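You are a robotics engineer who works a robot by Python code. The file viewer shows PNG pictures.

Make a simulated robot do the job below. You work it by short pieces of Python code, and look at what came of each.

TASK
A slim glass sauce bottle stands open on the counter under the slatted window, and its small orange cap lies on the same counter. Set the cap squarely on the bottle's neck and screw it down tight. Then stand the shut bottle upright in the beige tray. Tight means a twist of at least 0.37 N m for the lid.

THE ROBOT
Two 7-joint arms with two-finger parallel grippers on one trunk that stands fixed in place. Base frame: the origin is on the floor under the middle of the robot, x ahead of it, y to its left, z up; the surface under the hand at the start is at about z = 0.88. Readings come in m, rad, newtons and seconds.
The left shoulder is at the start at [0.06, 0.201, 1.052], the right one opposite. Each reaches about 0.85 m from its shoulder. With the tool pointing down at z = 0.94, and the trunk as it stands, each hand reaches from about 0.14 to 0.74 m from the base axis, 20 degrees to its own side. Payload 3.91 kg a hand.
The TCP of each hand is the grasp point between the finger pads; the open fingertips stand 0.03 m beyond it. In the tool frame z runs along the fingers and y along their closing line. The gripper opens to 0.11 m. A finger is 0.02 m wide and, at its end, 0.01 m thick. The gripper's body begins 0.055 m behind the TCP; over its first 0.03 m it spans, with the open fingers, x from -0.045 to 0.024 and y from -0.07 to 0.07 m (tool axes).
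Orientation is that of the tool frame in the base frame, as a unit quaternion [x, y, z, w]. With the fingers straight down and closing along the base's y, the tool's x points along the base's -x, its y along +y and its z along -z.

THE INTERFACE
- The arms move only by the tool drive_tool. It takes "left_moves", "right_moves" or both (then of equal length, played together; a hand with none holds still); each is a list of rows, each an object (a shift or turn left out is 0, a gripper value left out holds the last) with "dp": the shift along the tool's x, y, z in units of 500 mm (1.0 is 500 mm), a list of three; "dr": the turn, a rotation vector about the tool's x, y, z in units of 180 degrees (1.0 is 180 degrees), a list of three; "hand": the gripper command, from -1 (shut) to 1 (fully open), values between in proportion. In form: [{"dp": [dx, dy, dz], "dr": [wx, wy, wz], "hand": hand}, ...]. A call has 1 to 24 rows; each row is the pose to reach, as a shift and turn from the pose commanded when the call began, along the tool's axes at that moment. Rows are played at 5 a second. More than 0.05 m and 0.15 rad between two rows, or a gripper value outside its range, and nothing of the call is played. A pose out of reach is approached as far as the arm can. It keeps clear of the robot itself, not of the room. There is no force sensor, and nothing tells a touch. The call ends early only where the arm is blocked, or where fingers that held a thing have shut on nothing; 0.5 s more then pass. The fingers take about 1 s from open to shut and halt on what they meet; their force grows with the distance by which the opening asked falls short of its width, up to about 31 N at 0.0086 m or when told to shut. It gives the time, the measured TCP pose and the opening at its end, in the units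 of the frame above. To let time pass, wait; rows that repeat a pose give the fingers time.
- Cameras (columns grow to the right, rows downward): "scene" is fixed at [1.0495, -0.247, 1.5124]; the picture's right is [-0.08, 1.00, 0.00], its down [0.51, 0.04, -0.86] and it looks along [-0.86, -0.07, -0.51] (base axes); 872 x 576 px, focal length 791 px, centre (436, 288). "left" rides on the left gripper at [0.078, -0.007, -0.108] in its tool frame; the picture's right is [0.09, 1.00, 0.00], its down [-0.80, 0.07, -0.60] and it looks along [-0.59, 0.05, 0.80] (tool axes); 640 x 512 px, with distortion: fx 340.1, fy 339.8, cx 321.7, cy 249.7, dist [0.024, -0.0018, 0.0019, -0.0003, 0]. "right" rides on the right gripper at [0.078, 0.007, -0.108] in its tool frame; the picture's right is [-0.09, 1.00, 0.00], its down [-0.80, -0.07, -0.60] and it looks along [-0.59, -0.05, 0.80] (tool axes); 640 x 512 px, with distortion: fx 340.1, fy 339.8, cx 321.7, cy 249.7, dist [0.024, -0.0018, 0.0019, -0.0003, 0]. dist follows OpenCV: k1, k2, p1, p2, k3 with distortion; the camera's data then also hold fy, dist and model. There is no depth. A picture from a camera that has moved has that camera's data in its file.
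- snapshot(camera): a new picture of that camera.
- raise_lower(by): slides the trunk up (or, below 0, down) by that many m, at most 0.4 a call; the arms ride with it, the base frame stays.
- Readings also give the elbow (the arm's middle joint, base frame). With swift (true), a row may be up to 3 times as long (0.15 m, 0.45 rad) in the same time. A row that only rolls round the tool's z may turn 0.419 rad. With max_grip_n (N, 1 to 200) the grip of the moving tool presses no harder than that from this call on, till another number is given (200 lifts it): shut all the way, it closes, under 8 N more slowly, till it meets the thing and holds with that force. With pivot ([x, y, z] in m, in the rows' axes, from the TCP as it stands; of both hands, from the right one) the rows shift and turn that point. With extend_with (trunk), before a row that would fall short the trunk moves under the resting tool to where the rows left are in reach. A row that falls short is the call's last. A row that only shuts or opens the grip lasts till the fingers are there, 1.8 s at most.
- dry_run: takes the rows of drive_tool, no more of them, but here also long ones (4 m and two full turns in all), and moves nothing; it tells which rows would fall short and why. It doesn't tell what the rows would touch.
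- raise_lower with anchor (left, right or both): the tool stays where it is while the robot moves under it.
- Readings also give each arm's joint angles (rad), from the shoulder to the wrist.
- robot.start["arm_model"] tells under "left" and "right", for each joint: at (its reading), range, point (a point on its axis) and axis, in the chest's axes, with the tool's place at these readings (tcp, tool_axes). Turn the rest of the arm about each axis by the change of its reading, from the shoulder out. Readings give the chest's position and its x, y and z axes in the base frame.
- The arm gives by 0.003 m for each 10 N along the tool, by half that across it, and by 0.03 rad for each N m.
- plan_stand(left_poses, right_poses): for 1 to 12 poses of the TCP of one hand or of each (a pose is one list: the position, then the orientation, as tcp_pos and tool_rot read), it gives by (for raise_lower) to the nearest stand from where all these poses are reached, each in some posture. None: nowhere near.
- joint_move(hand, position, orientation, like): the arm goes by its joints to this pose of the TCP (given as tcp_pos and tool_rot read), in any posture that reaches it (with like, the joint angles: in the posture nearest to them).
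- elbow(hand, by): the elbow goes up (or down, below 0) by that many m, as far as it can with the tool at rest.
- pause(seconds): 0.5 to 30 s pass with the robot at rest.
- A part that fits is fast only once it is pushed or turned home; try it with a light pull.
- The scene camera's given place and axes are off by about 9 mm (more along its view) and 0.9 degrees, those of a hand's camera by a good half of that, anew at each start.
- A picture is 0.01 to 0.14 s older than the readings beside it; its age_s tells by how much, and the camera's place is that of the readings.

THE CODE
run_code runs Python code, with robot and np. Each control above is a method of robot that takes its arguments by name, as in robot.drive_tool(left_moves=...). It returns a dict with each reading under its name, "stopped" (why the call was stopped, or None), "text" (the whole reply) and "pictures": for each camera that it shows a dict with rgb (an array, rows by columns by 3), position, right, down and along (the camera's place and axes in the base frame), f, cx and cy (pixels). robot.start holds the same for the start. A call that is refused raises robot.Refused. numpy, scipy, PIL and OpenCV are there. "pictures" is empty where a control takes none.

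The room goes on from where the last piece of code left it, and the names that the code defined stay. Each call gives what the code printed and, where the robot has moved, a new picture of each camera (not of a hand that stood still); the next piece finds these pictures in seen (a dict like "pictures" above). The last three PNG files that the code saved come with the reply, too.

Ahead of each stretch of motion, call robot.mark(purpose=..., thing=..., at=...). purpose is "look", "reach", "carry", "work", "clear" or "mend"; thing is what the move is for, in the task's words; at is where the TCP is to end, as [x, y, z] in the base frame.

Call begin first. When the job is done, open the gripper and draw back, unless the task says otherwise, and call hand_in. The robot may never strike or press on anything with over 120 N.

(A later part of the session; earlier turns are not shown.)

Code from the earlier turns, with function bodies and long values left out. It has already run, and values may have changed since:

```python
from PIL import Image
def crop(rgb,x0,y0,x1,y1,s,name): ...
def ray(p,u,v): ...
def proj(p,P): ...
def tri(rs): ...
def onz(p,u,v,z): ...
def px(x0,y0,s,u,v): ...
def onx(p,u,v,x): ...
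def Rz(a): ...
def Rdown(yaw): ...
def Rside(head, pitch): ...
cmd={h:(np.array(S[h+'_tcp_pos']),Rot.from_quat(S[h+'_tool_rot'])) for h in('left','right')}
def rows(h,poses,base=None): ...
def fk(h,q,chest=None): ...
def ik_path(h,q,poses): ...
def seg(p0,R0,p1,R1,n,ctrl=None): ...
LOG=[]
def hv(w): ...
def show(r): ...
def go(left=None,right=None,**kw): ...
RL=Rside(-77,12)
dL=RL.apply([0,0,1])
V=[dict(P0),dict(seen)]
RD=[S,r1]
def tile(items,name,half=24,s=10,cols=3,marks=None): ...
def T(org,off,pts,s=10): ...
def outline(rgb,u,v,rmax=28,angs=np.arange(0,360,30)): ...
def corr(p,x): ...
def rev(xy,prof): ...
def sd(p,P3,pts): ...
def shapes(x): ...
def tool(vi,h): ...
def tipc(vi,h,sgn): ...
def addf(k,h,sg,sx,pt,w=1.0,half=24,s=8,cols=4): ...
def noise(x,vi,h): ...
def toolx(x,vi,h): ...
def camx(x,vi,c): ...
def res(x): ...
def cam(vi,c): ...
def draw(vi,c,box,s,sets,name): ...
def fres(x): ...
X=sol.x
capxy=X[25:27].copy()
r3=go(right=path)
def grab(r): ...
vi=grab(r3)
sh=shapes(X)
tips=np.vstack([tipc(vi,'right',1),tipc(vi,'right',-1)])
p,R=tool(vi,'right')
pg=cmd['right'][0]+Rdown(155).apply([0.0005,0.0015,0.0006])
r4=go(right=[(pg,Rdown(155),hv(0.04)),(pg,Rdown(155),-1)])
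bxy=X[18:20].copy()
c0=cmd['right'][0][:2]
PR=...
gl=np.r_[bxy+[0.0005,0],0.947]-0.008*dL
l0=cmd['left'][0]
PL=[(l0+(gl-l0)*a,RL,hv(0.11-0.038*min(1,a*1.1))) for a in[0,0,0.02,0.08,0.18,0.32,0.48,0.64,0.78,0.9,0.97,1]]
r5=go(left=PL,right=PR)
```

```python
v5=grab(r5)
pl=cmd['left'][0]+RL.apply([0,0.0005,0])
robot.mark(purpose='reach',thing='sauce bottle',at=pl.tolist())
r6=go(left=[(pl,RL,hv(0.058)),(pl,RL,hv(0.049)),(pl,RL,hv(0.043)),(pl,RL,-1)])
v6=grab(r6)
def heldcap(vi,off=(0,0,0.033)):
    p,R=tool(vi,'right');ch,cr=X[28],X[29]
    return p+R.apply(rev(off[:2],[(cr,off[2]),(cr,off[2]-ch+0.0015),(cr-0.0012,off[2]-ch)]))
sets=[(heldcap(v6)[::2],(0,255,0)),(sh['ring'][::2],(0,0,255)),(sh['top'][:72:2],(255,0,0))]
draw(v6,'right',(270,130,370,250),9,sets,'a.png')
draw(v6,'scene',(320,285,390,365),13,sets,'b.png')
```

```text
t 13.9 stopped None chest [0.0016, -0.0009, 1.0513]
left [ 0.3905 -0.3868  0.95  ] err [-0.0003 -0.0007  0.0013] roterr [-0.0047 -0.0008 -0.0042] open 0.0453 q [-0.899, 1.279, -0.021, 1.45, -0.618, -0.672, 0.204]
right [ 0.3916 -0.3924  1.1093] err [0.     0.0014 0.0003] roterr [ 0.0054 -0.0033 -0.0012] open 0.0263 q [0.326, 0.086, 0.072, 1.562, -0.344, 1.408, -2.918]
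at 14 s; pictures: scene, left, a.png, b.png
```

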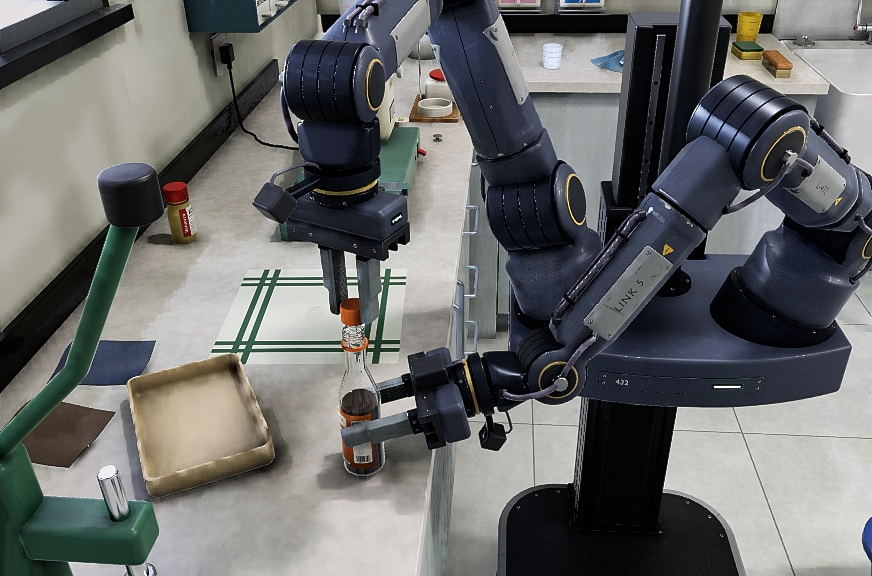

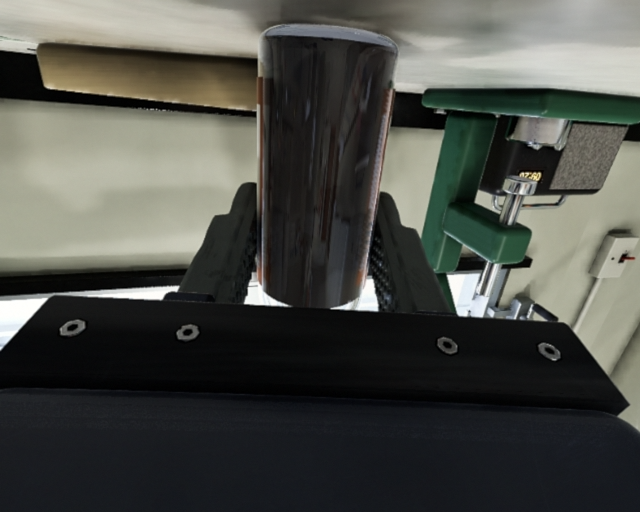

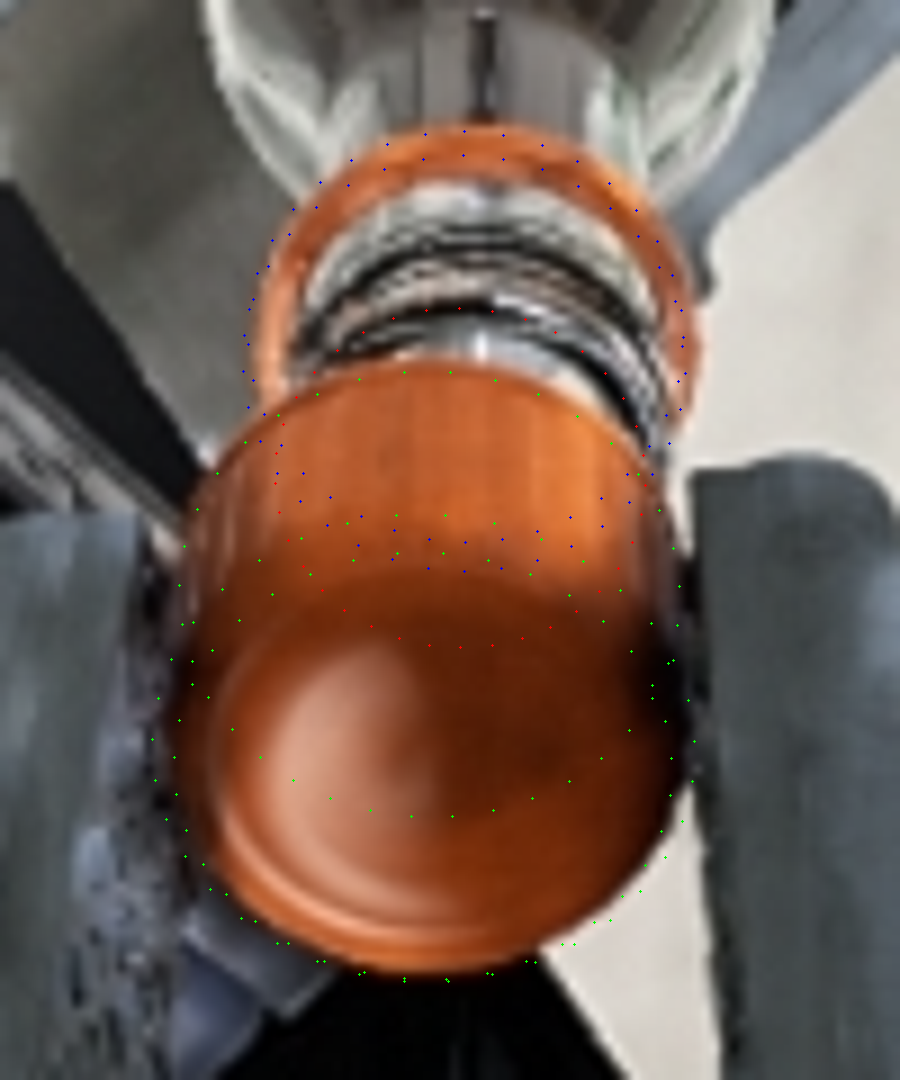

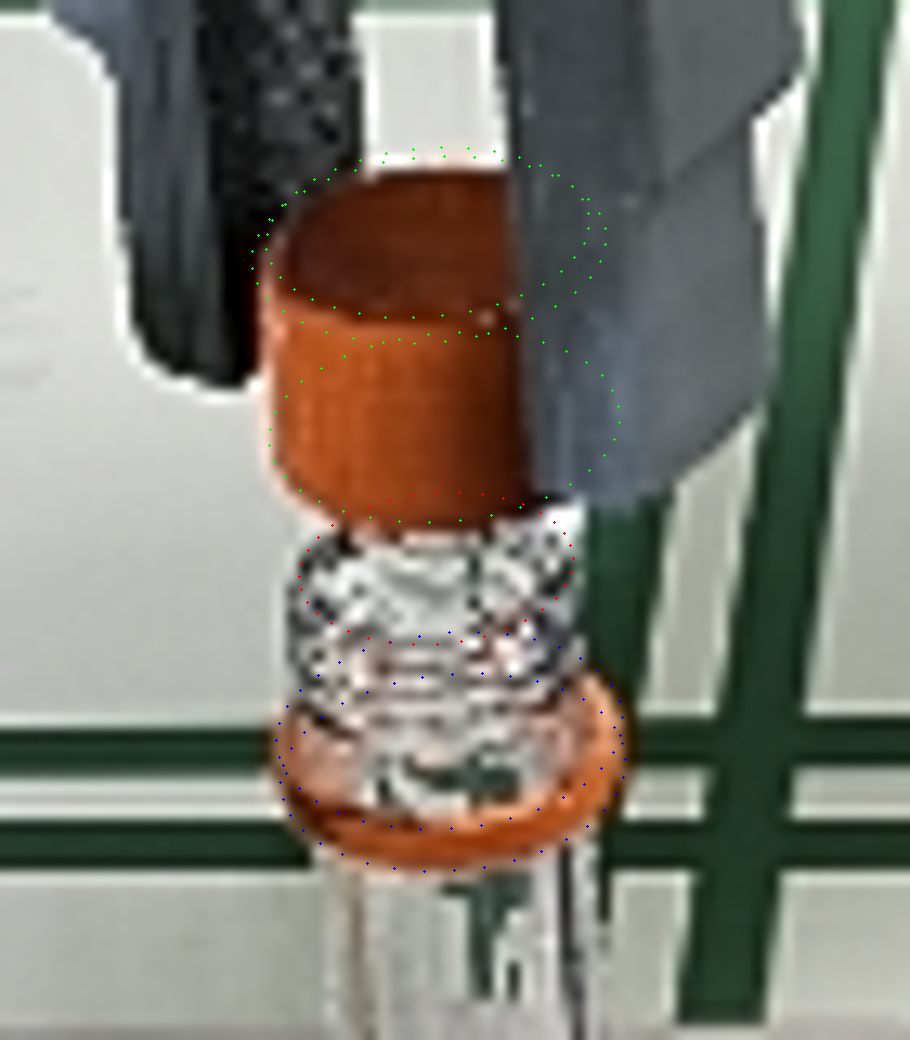

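```python
txy=bxy+[-0.0005,-0.0017]
robot.mark(purpose='carry',thing='orange cap',at=[*txy.tolist(),1.083])
r7=go(right=[(np.r_[txy,z],Rdown(155)) for z in(1.104,1.099,1.094,1.090,1.086,1.083)])
v7=grab(r7)
def look(vi):
    sets=[(heldcap(vi)[::3],(0,255,0)),(sh['ring'][::3],(0,0,255))]
    draw(vi,'right',(260,130,380,250),7,sets,'a.png')
    draw(vi,'scene',(315,295,395,365),12,sets,'b.png')
look(v7)
```

```text
t 15.5 stopped None chest [0.0014, -0.0005, 1.0515]
left [ 0.3897 -0.3872  0.9499] err [-0.0011 -0.0011  0.0012] roterr [-0.0006 -0.0021 -0.0064] open 0.0453 q [-0.899, 1.279, -0.021, 1.45, -0.616, -0.674, 0.202]
right [ 0.3908 -0.3936  1.0862] err [-0.0003  0.0019  0.0032] roterr [-0.0043 -0.0011 -0.0051] open 0.0263 q [0.339, 0.099, 0.059, 1.616, -0.354, 1.335, -2.915]
at 16 s; pictures: scene, right, a.png, b.png
```

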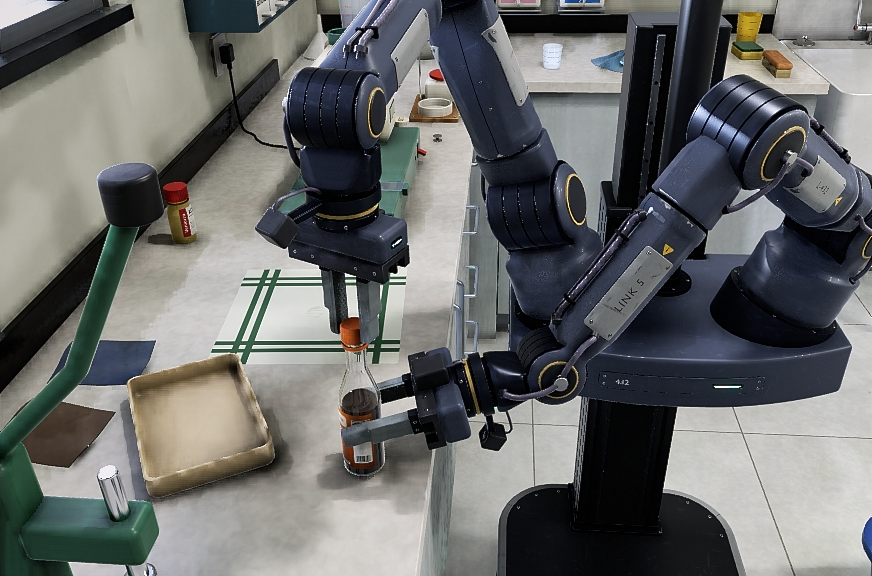

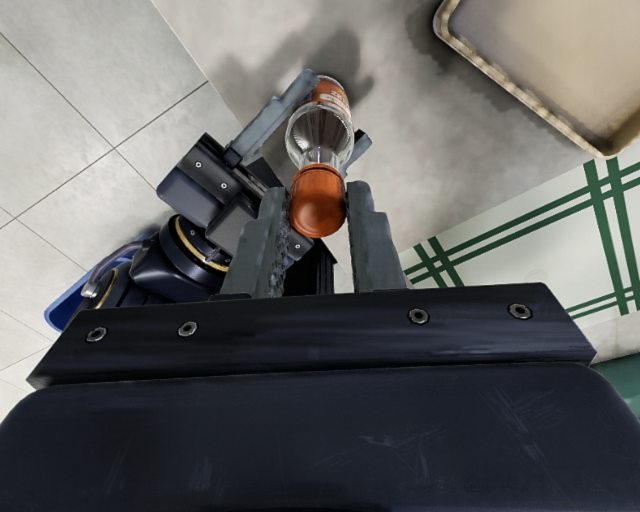

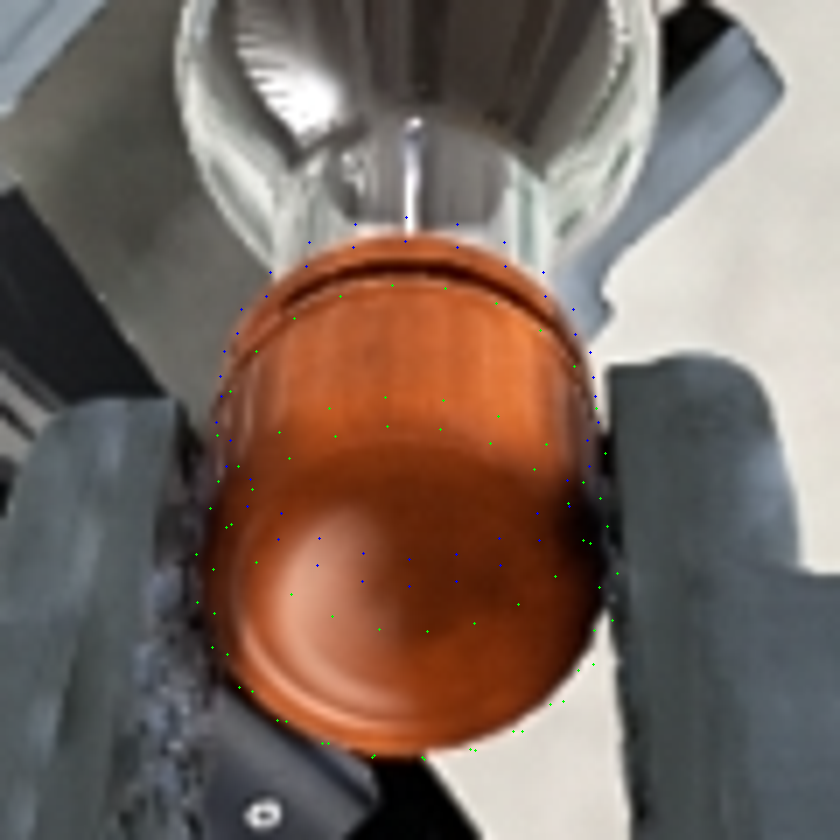

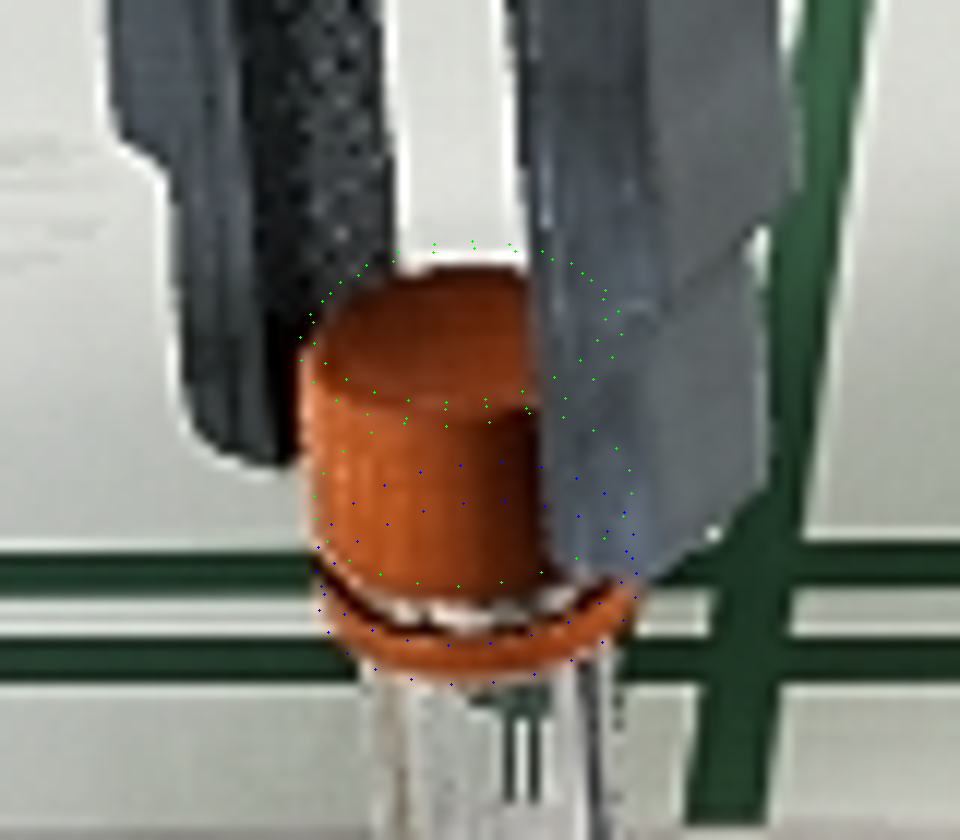

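```python
robot.mark(purpose='work',thing='orange cap',at=[*txy.tolist(),1.082])
txy2=txy+[0.0005,0.0003]
n=16
ang=np.r_[0.5,np.ones(n-2),0.5].cumsum();ang=ang/ang[-1]
PR=[(np.r_[txy+(txy2-txy)*min(1,4*a),1.083-0.0015*a],Rdown(155-270*a)) for a in ang]
def rollrows(poses,yaws):
    rr=rows('right',poses)
    for r,y in zip(rr,yaws): r['dr']=[0,0,float(y)/180]
    return rr
def goroll(poses,yaws,**kw):
    r=robot.drive_tool(right_moves=rollrows(poses,yaws),**kw)
    cmd['right']=(np.array(poses[-1][0]),poses[-1][1]);LOG.append(r);show(r)
    print([l for l in r['text'].split('\n') if 'allow' in l])
    if r['stopped']: print(r['text'])
    return r
r8=goroll(PR,270*ang)
v8=grab(r8);look(v8)
```

```text
t 19.1 stopped None chest [0.0016, -0.0007, 1.0513]
left [ 0.3895 -0.3869  0.95  ] err [-0.0013 -0.0008  0.0013] roterr [-0.0012  0.0019 -0.0262] open 0.0453 q [-0.883, 1.279, -0.01, 1.445, -0.663, -0.672, 0.225]
right [ 0.3915 -0.3948  1.084 ] err [-0.0001  0.0004  0.0025] roterr [-0.0028  0.0006  0.0205] open 0.0266 q [0.093, 0.105, -0.216, 1.621, -0.325, 1.318, 1.744]
["right joints allow a turn about the tool's z of: [1.222, -4.712]"]
at 19 s; pictures: scene, right, a.png, b.png
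```

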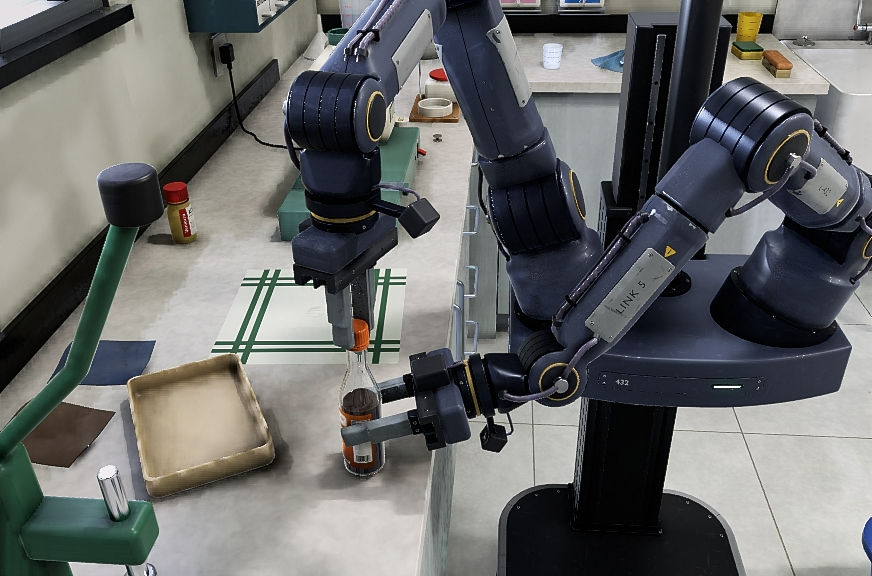

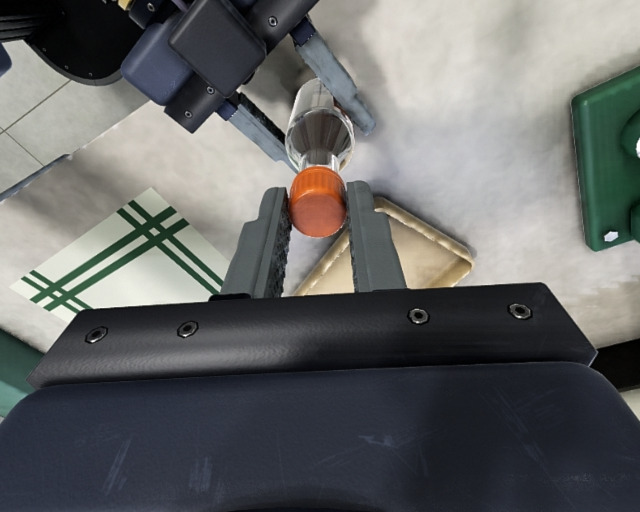

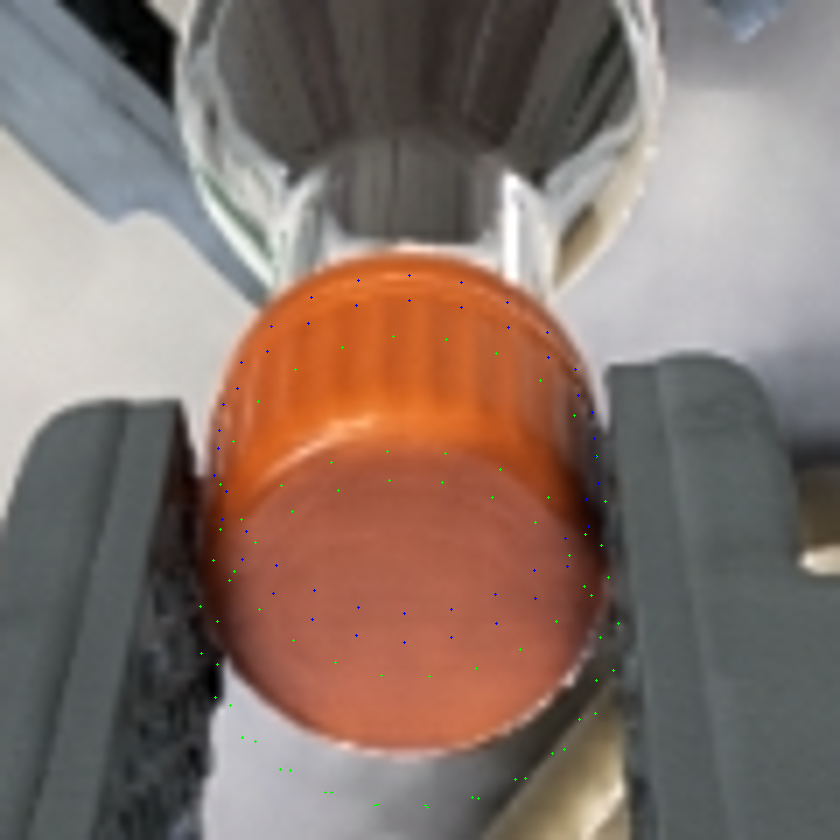

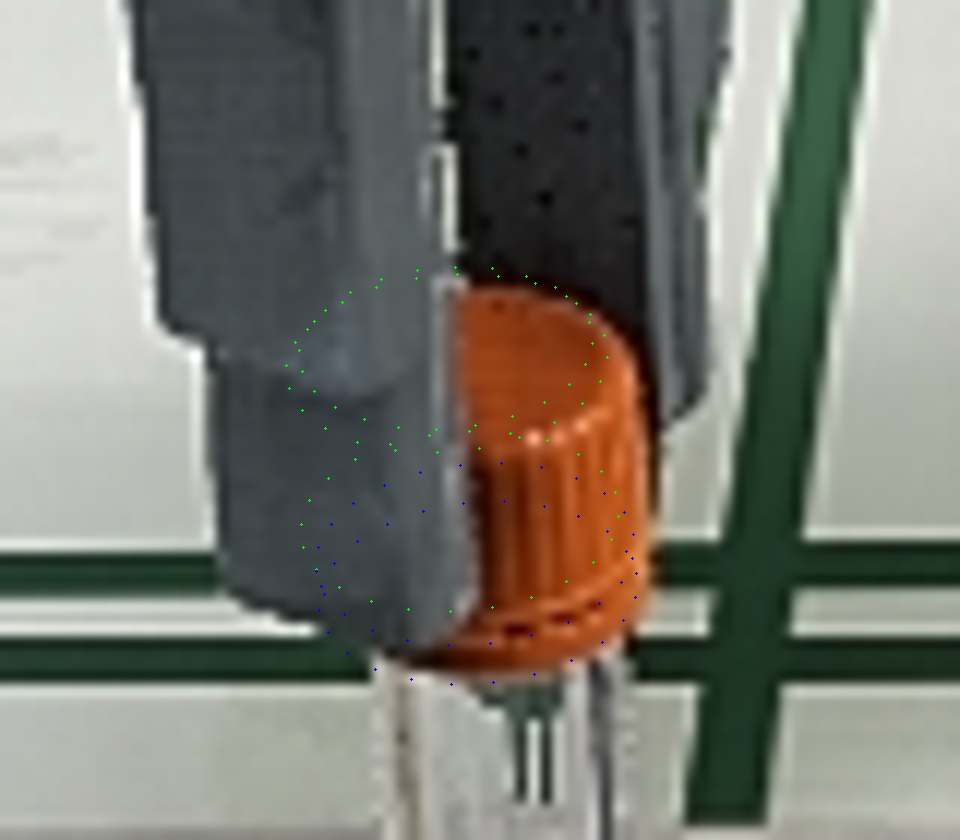

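```python
def side(vis,c,box,s,name):
    W,H=(box[2]-box[0])*s,(box[3]-box[1])*s
    im=Image.new('RGB',(W*len(vis),H))
    for k,vi in enumerate(vis): im.paste(Image.fromarray(V[vi][c]['rgb']).crop(box).resize((W,H),Image.BICUBIC),(k*W,0))
    im.save(name)
side([v6,v7,v8],'scene',(325,305,400,485),6,'a.png')
side([v7,v8],'left',(220,0,440,310),3,'b.png')
for vi in range(len(V)):
    for h in('right',):
        p,R=tool(vi,h);c=V[vi][h]
        print(vi,h,R.inv().apply(c['position']-p),R.inv().apply(c['along']),R.inv().apply(c['right']))
```

```text
0 right [ 0.0776  0.0079 -0.108 ] [-0.5924 -0.0509  0.804 ] [-0.0875  0.9962 -0.0015]
1 right [ 0.0769  0.0074 -0.1092] [-0.5911 -0.0524  0.8049] [-0.0883  0.9962 -0.0001]
2 right [ 0.0776  0.0048 -0.108 ] [-0.5926 -0.0514  0.8038] [-0.0901  0.9959 -0.0027]
3 right [ 0.0772  0.006  -0.1088] [-0.593  -0.0542  0.8034] [-0.09    0.9959  0.0008]
4 right [ 0.0772  0.0052 -0.1099] [-0.5902 -0.0531  0.8056] [-0.0897  0.996  -0.0001]
5 right [ 0.0772  0.0064 -0.1095] [-0.5913 -0.0522  0.8048] [-0.0883  0.9961 -0.0002]
6 right [ 0.0772  0.0064 -0.1095] [-0.5913 -0.052   0.8049] [-0.088   0.996  -0.0002]
7 right [ 0.0773  0.0059 -0.1096] [-0.5923 -0.0517  0.8041] [-0.0846  0.9965  0.0017]
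8 right [ 0.0798  0.0059 -0.1084] [-0.5897 -0.0511  0.806 ] [-0.087   0.9962 -0.0005]
at 19 s; pictures: a.png, b.png
```

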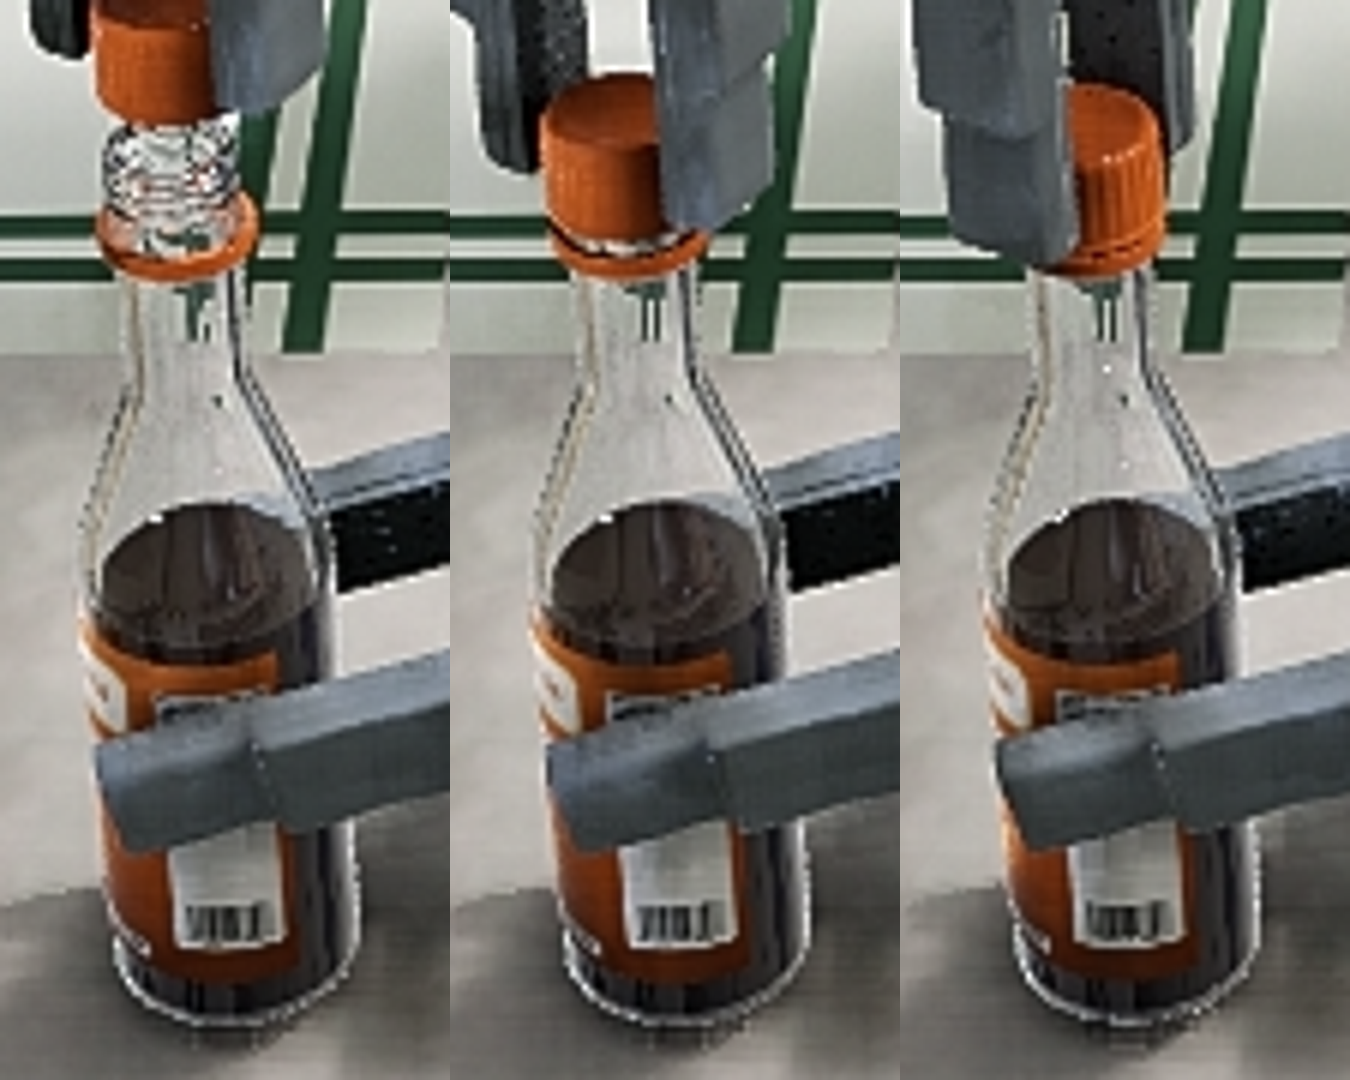

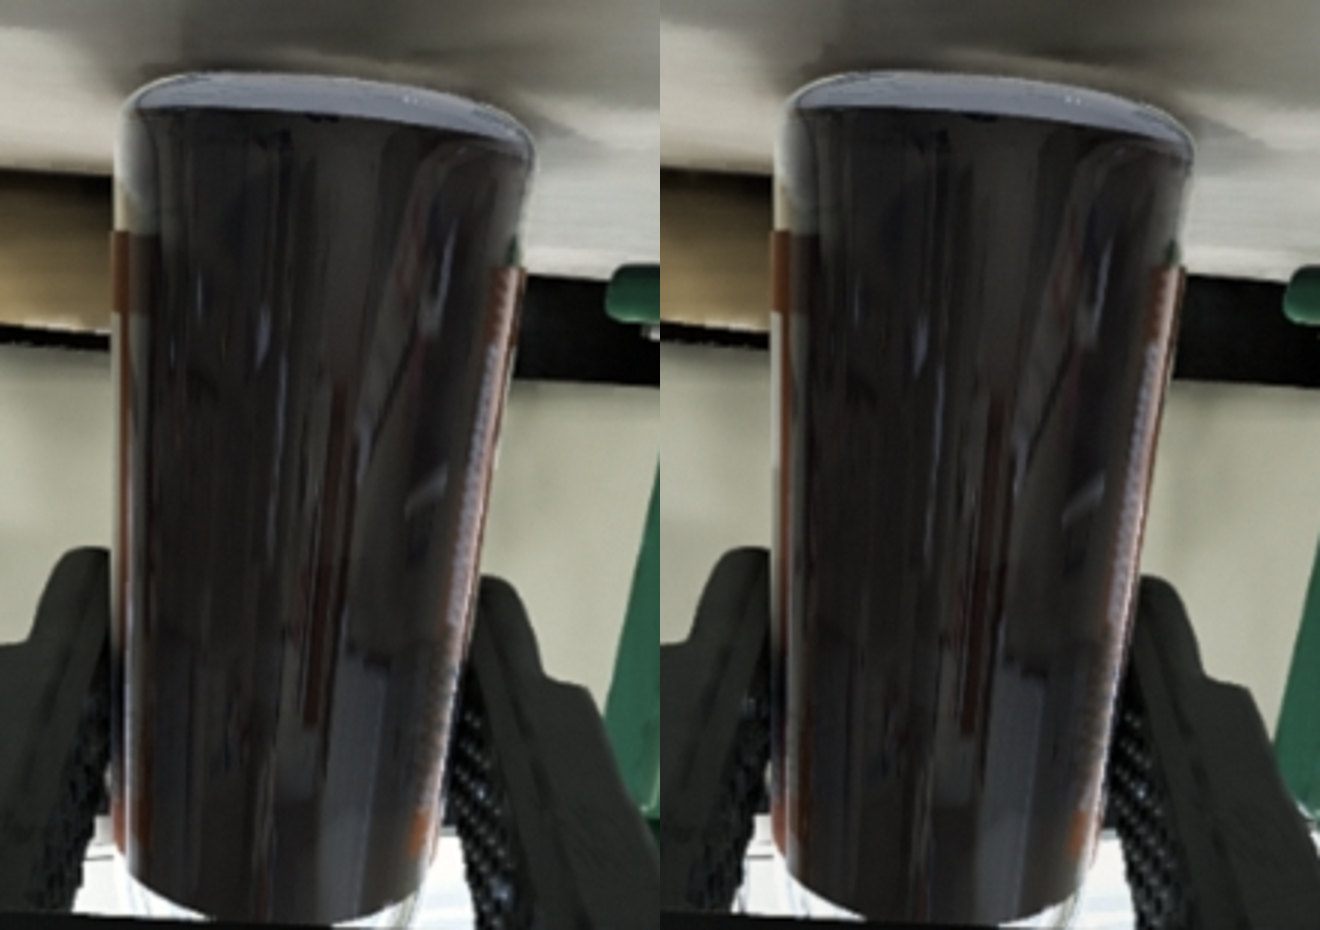

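```python
ys=np.array([6,12,17,20.])
pz=cmd['right'][0]
r9=goroll([(pz,Rdown(-115-y)) for y in ys],ys)
v9=grab(r9)
side([v8,v9],'scene',(325,305,400,485),6,'a.png')
side([v8,v9],'right',(275,155,365,245),8,'b.png')
side([v8,v9],'scene',(335,310,380,360),14,'c.png')
```

```text
t 20.4 stopped None chest [0.0014, -0.0007, 1.0513]
left [ 0.3888 -0.3861  0.9503] err [-0.002  -0.      0.0016] roterr [-0.0005  0.0049 -0.0248] open 0.0443 q [-0.883, 1.279, -0.009, 1.443, -0.668, -0.667, 0.232]
right [ 0.3914 -0.3945  1.084 ] err [-0.0002  0.0007  0.0025] roterr [-0.0037 -0.0015  0.0228] open 0.0264 q [0.072, 0.106, -0.237, 1.621, -0.323, 1.318, 2.093]
["right joints allow a turn about the tool's z of: [0.873, -5.061]"]
at 20 s; pictures: scene, right, a.png, b.png, c.png
```

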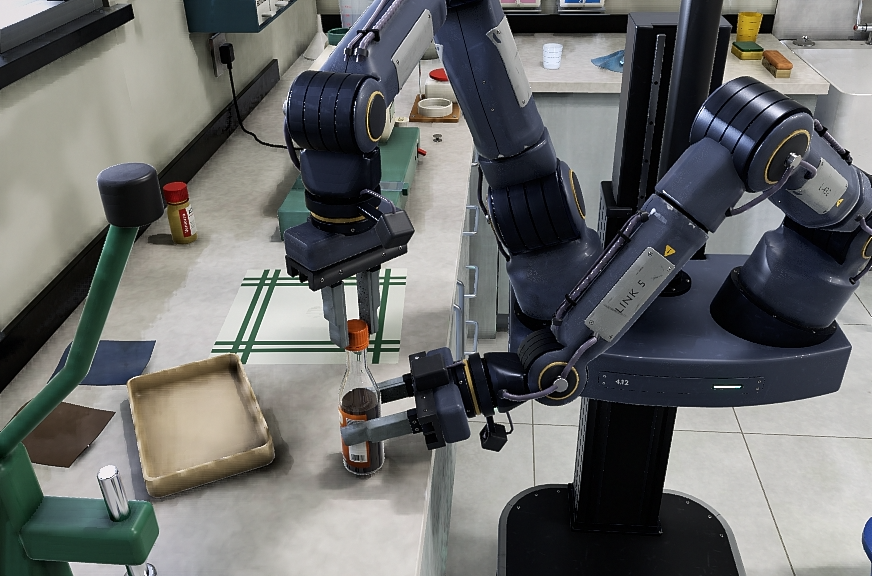

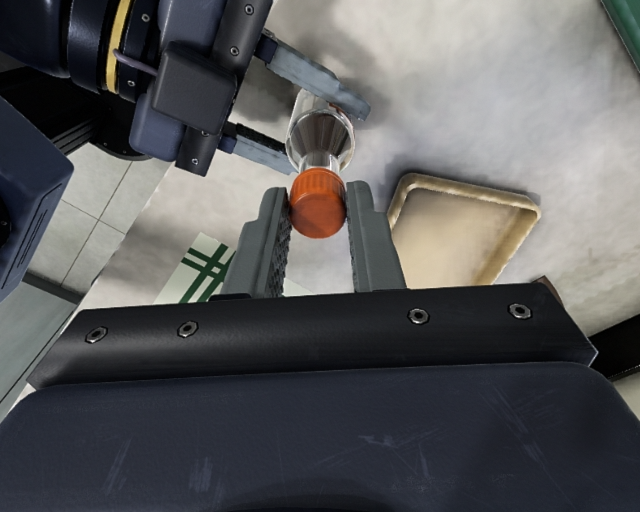

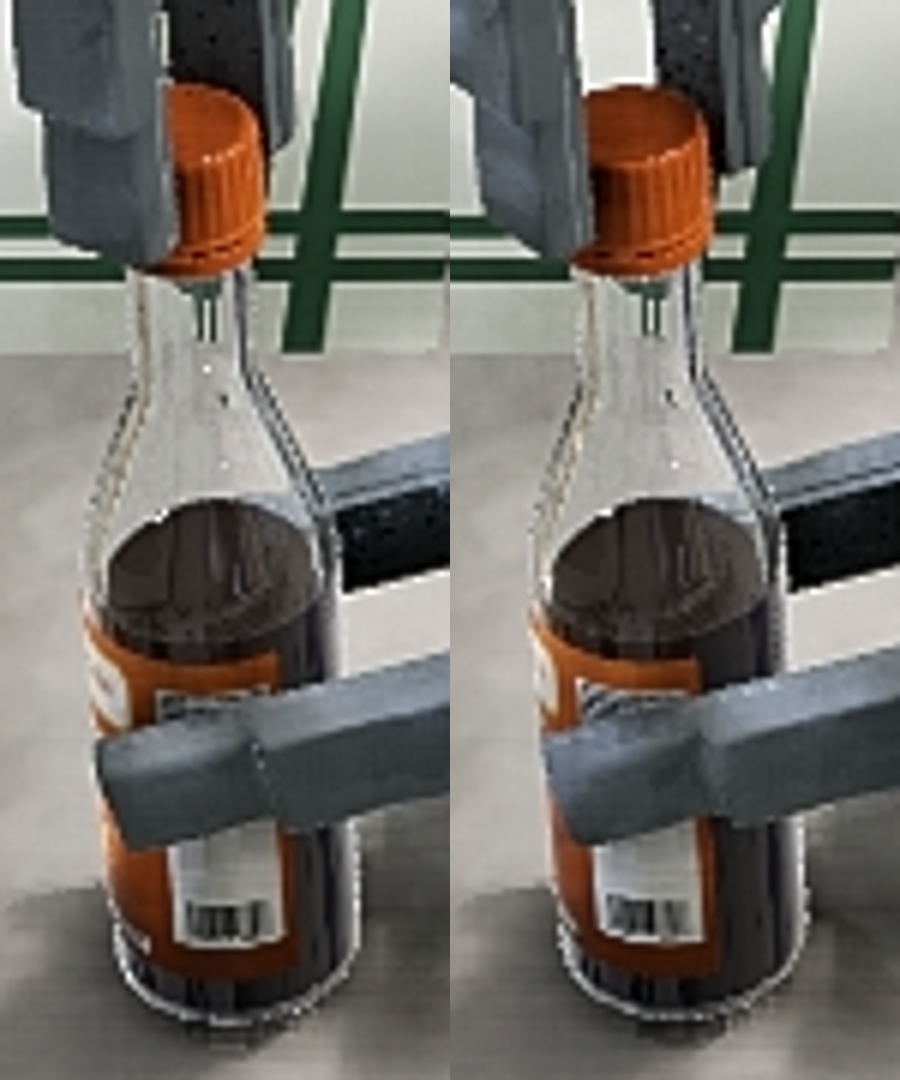

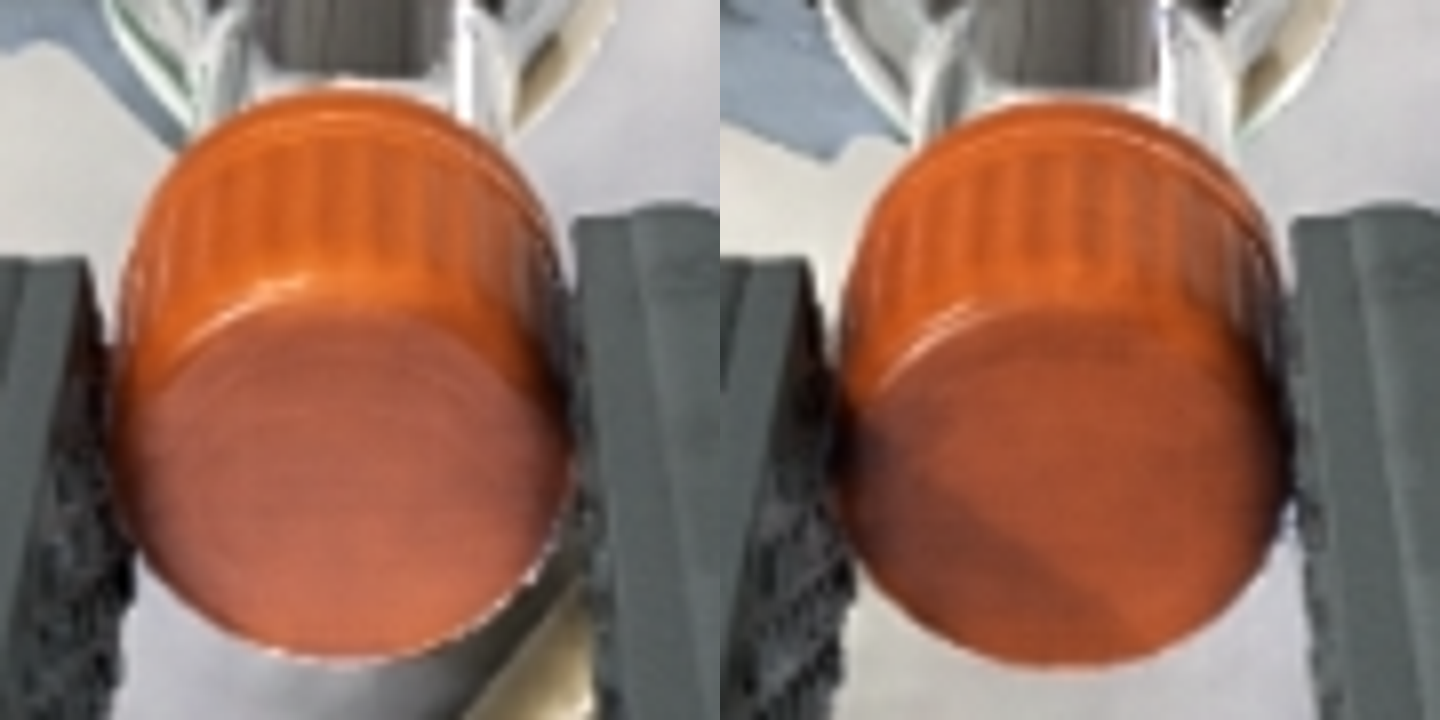

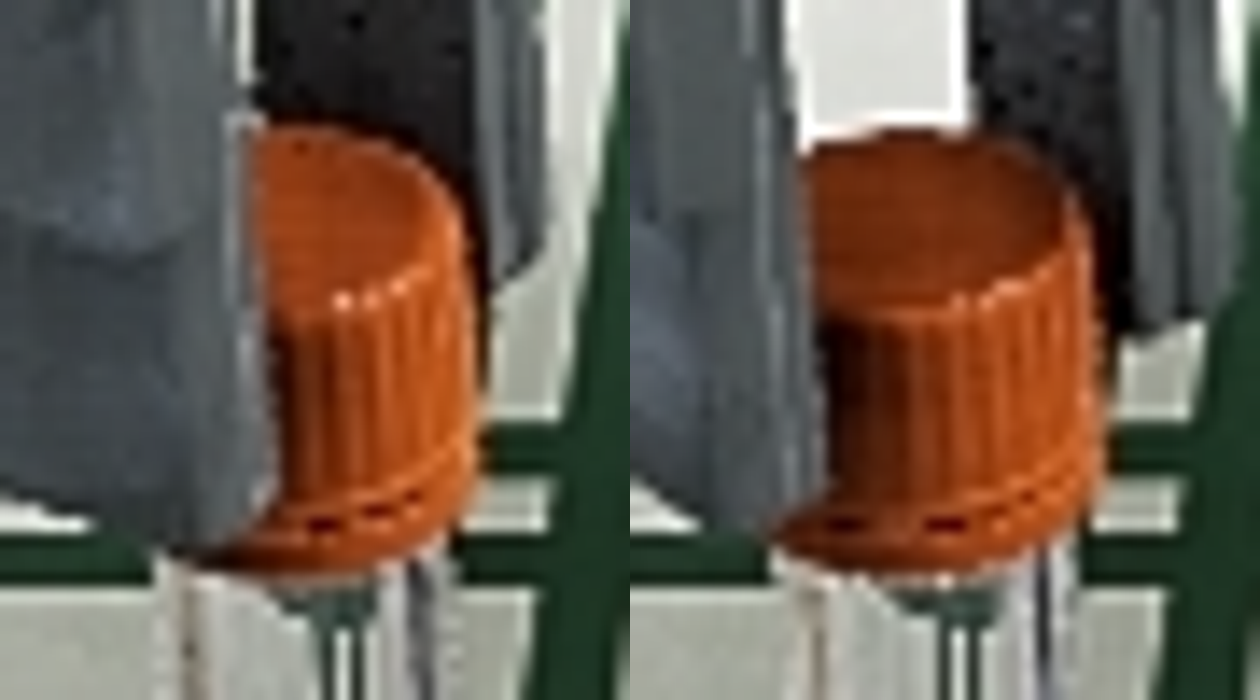

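```python
cs={'A':[(0,'scene',128,381),(0,'right',71,53)],
    'B':[(0,'scene',146,480),(0,'right',187,171),(9,'right',540,208)],
    'C':[(0,'scene',272,443),(0,'right',252,122),(2,'right',433,114),(5,'right',431,20),(9,'right',403,173)],
    'D':[(0,'scene',237,354),(2,'right',577,213),(5,'right',594,148)]}
TC={}
for k,o in cs.items():
    TC[k],e=tri([ray(cam(vi,c),u,v) for vi,c,u,v in o]);print(k,TC[k],e)
tc=np.mean(list(TC.values()),0);print(tc)
draw(v9,'scene',(100,320,300,520),5,[(rev(tc[:2],[(0.023,0.884)]),(0,255,0)),(np.array(list(TC.values())),(255,0,0))],'a.png')
Rr=cmd['right'][1]
print(robot.dry_run(right_moves=rows('right',[(np.r_[txy2,1.14],Rr),(np.r_[tc[:2],1.14],Rr),(np.r_[tc[:2],1.085],Rr),(np.r_[tc[:2],1.22],Rr)]))['text'])
for q in ik_path('right',r9['right_joint angles'],seg(np.r_[txy2,1.14],Rr,np.r_[tc[:2],1.09],Rr,4)): print(q,fk('right',q)[2][3])
```

```text
A [ 0.294  -0.7056  0.9054] [0.0004, 0.0004]
B [ 0.4633 -0.6123  0.9084] [0.0014, 0.0025, 0.002]
C [ 0.4001 -0.4941  0.9034] [0.0058, 0.0027, 0.004, 0.0025, 0.0056]
D [ 0.2326 -0.5892  0.9085] [0.0044, 0.0029, 0.0015]
[ 0.3475 -0.6003  0.9064]
every row is in reach
[ 0.1453  0.1113 -0.2851  1.4277 -0.2878  1.4637  1.9404] [ 0.0966 -0.3209  1.3656]
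[ 0.2575  0.1581 -0.3412  1.3596 -0.2386  1.4392  1.7754] [ 0.1109 -0.3278  1.3609]
[ 0.3834  0.2285 -0.3805  1.2626 -0.1728  1.4291  1.6158] [ 0.1305 -0.3404  1.3515]
[ 0.5219  0.3201 -0.3988  1.1322 -0.0977  1.4409  1.4704] [ 0.1517 -0.3604  1.3353]
at 20 s; pictures: scene, a.png
```

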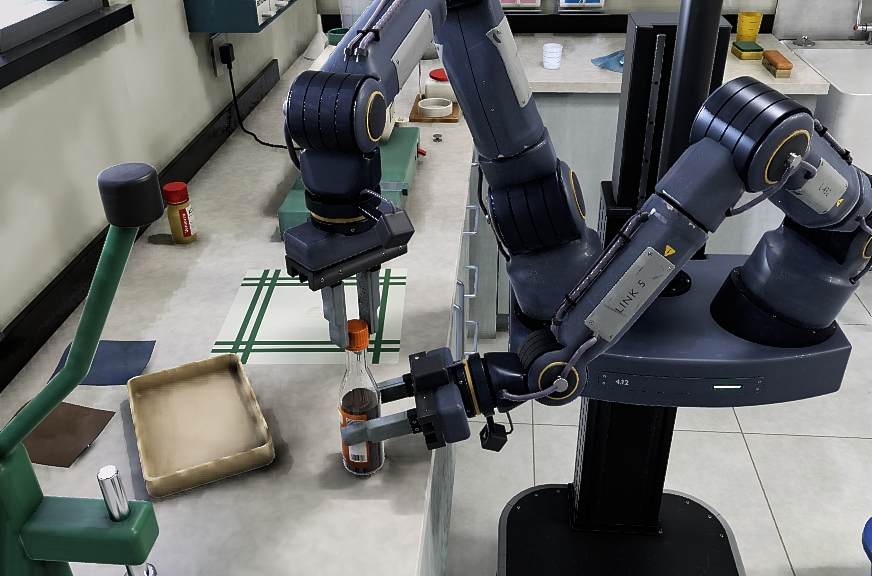

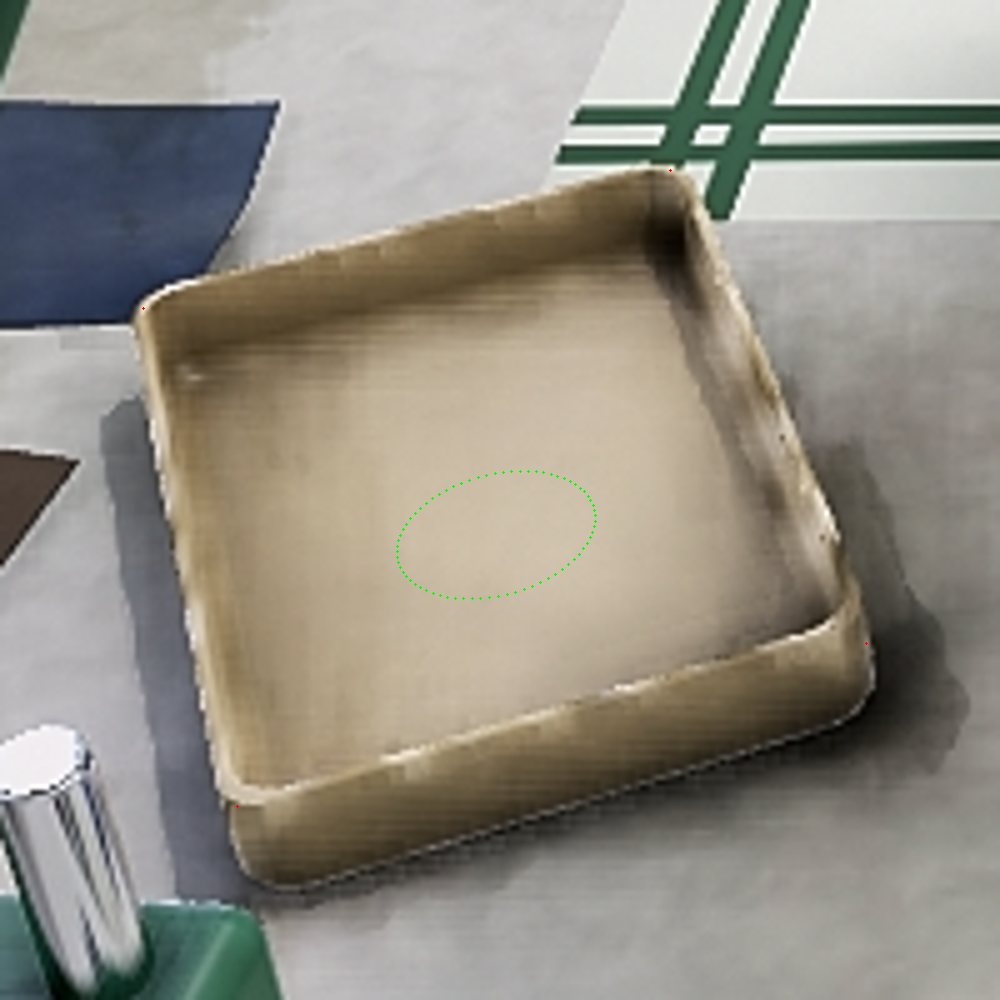

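```python
l0=cmd['left'][0]
robot.mark(purpose='clear',thing='sauce bottle',at=(l0-0.14*dL).tolist())
r10=go(left=[(l0,RL,hv(0.07))]+[(l0-d*dL,RL,hv(w)) for d,w in[(0.015,0.078),(0.05,0.086),(0.09,0.09),(0.125,0.09),(0.14,0.09)]])
assert not r10['stopped'] and 0.024<r10['right_opening']<0.028
c0=cmd['right'][0][:2];t2=np.array([0.348,-0.599])
PR=[(np.r_[c0+(t2-c0)*a,z],Rr) for a,z in[(0,1.089),(0.01,1.104),(0.05,1.121),(0.15,1.134),(0.3,1.141),(0.47,1.142),(0.64,1.141),(0.79,1.137),(0.91,1.129),(0.98,1.117),(1,1.105),(1,1.096),(1,1.090),(1,1.0865)]]
robot.mark(purpose='carry',thing='sauce bottle',at=[*t2.tolist(),1.0865])
r11=go(right=PR)
v11=grab(r11)
draw(v11,'scene',(100,260,300,520),4,[(rev(r11['right_tcp_pos'][:2],[(0.023,0.884),(0.023,0.97)])[::3],(0,255,0))],'a.png')
Image.fromarray(V[v11]['left']['rgb'][:320,:400][::-1,::-1]).resize((1200,960),Image.BICUBIC).save('b.png')
```

```text
t 22.5 stopped None chest [0.0014, -0.0003, 1.0515]
left [ 0.3599 -0.2524  0.9786] err [-0.0001  0.0002  0.0008] roterr [-0.0007 -0.0007 -0.0003] open 0.0901 q [-0.805, 0.981, -0.075, 1.96, -0.661, -0.892, 0.113]
right [ 0.3914 -0.3947  1.0839] err [-0.0002  0.0005  0.0024] roterr [-0.0008  0.0018 -0.0014] open 0.0264 q [0.073, 0.108, -0.239, 1.62, -0.319, 1.318, 2.114]
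t 25.8 stopped None chest [0.0016, -0.0009, 1.0515]
left [ 0.3597 -0.2523  0.9786] err [-0.0003  0.0003  0.0008] roterr [-0.0008 -0.0003 -0.0043] open 0.0901 q [-0.805, 0.979, -0.075, 1.962, -0.661, -0.894, 0.113]
right [ 0.3477 -0.5965  1.0877] err [-0.0003  0.0025  0.0012] roterr [-0.0008  0.0018  0.0005] open 0.0264 q [0.482, 0.305, -0.438, 1.164, -0.093, 1.424, 1.473]
at 26 s; pictures: scene, right, left, a.png, b.png
```

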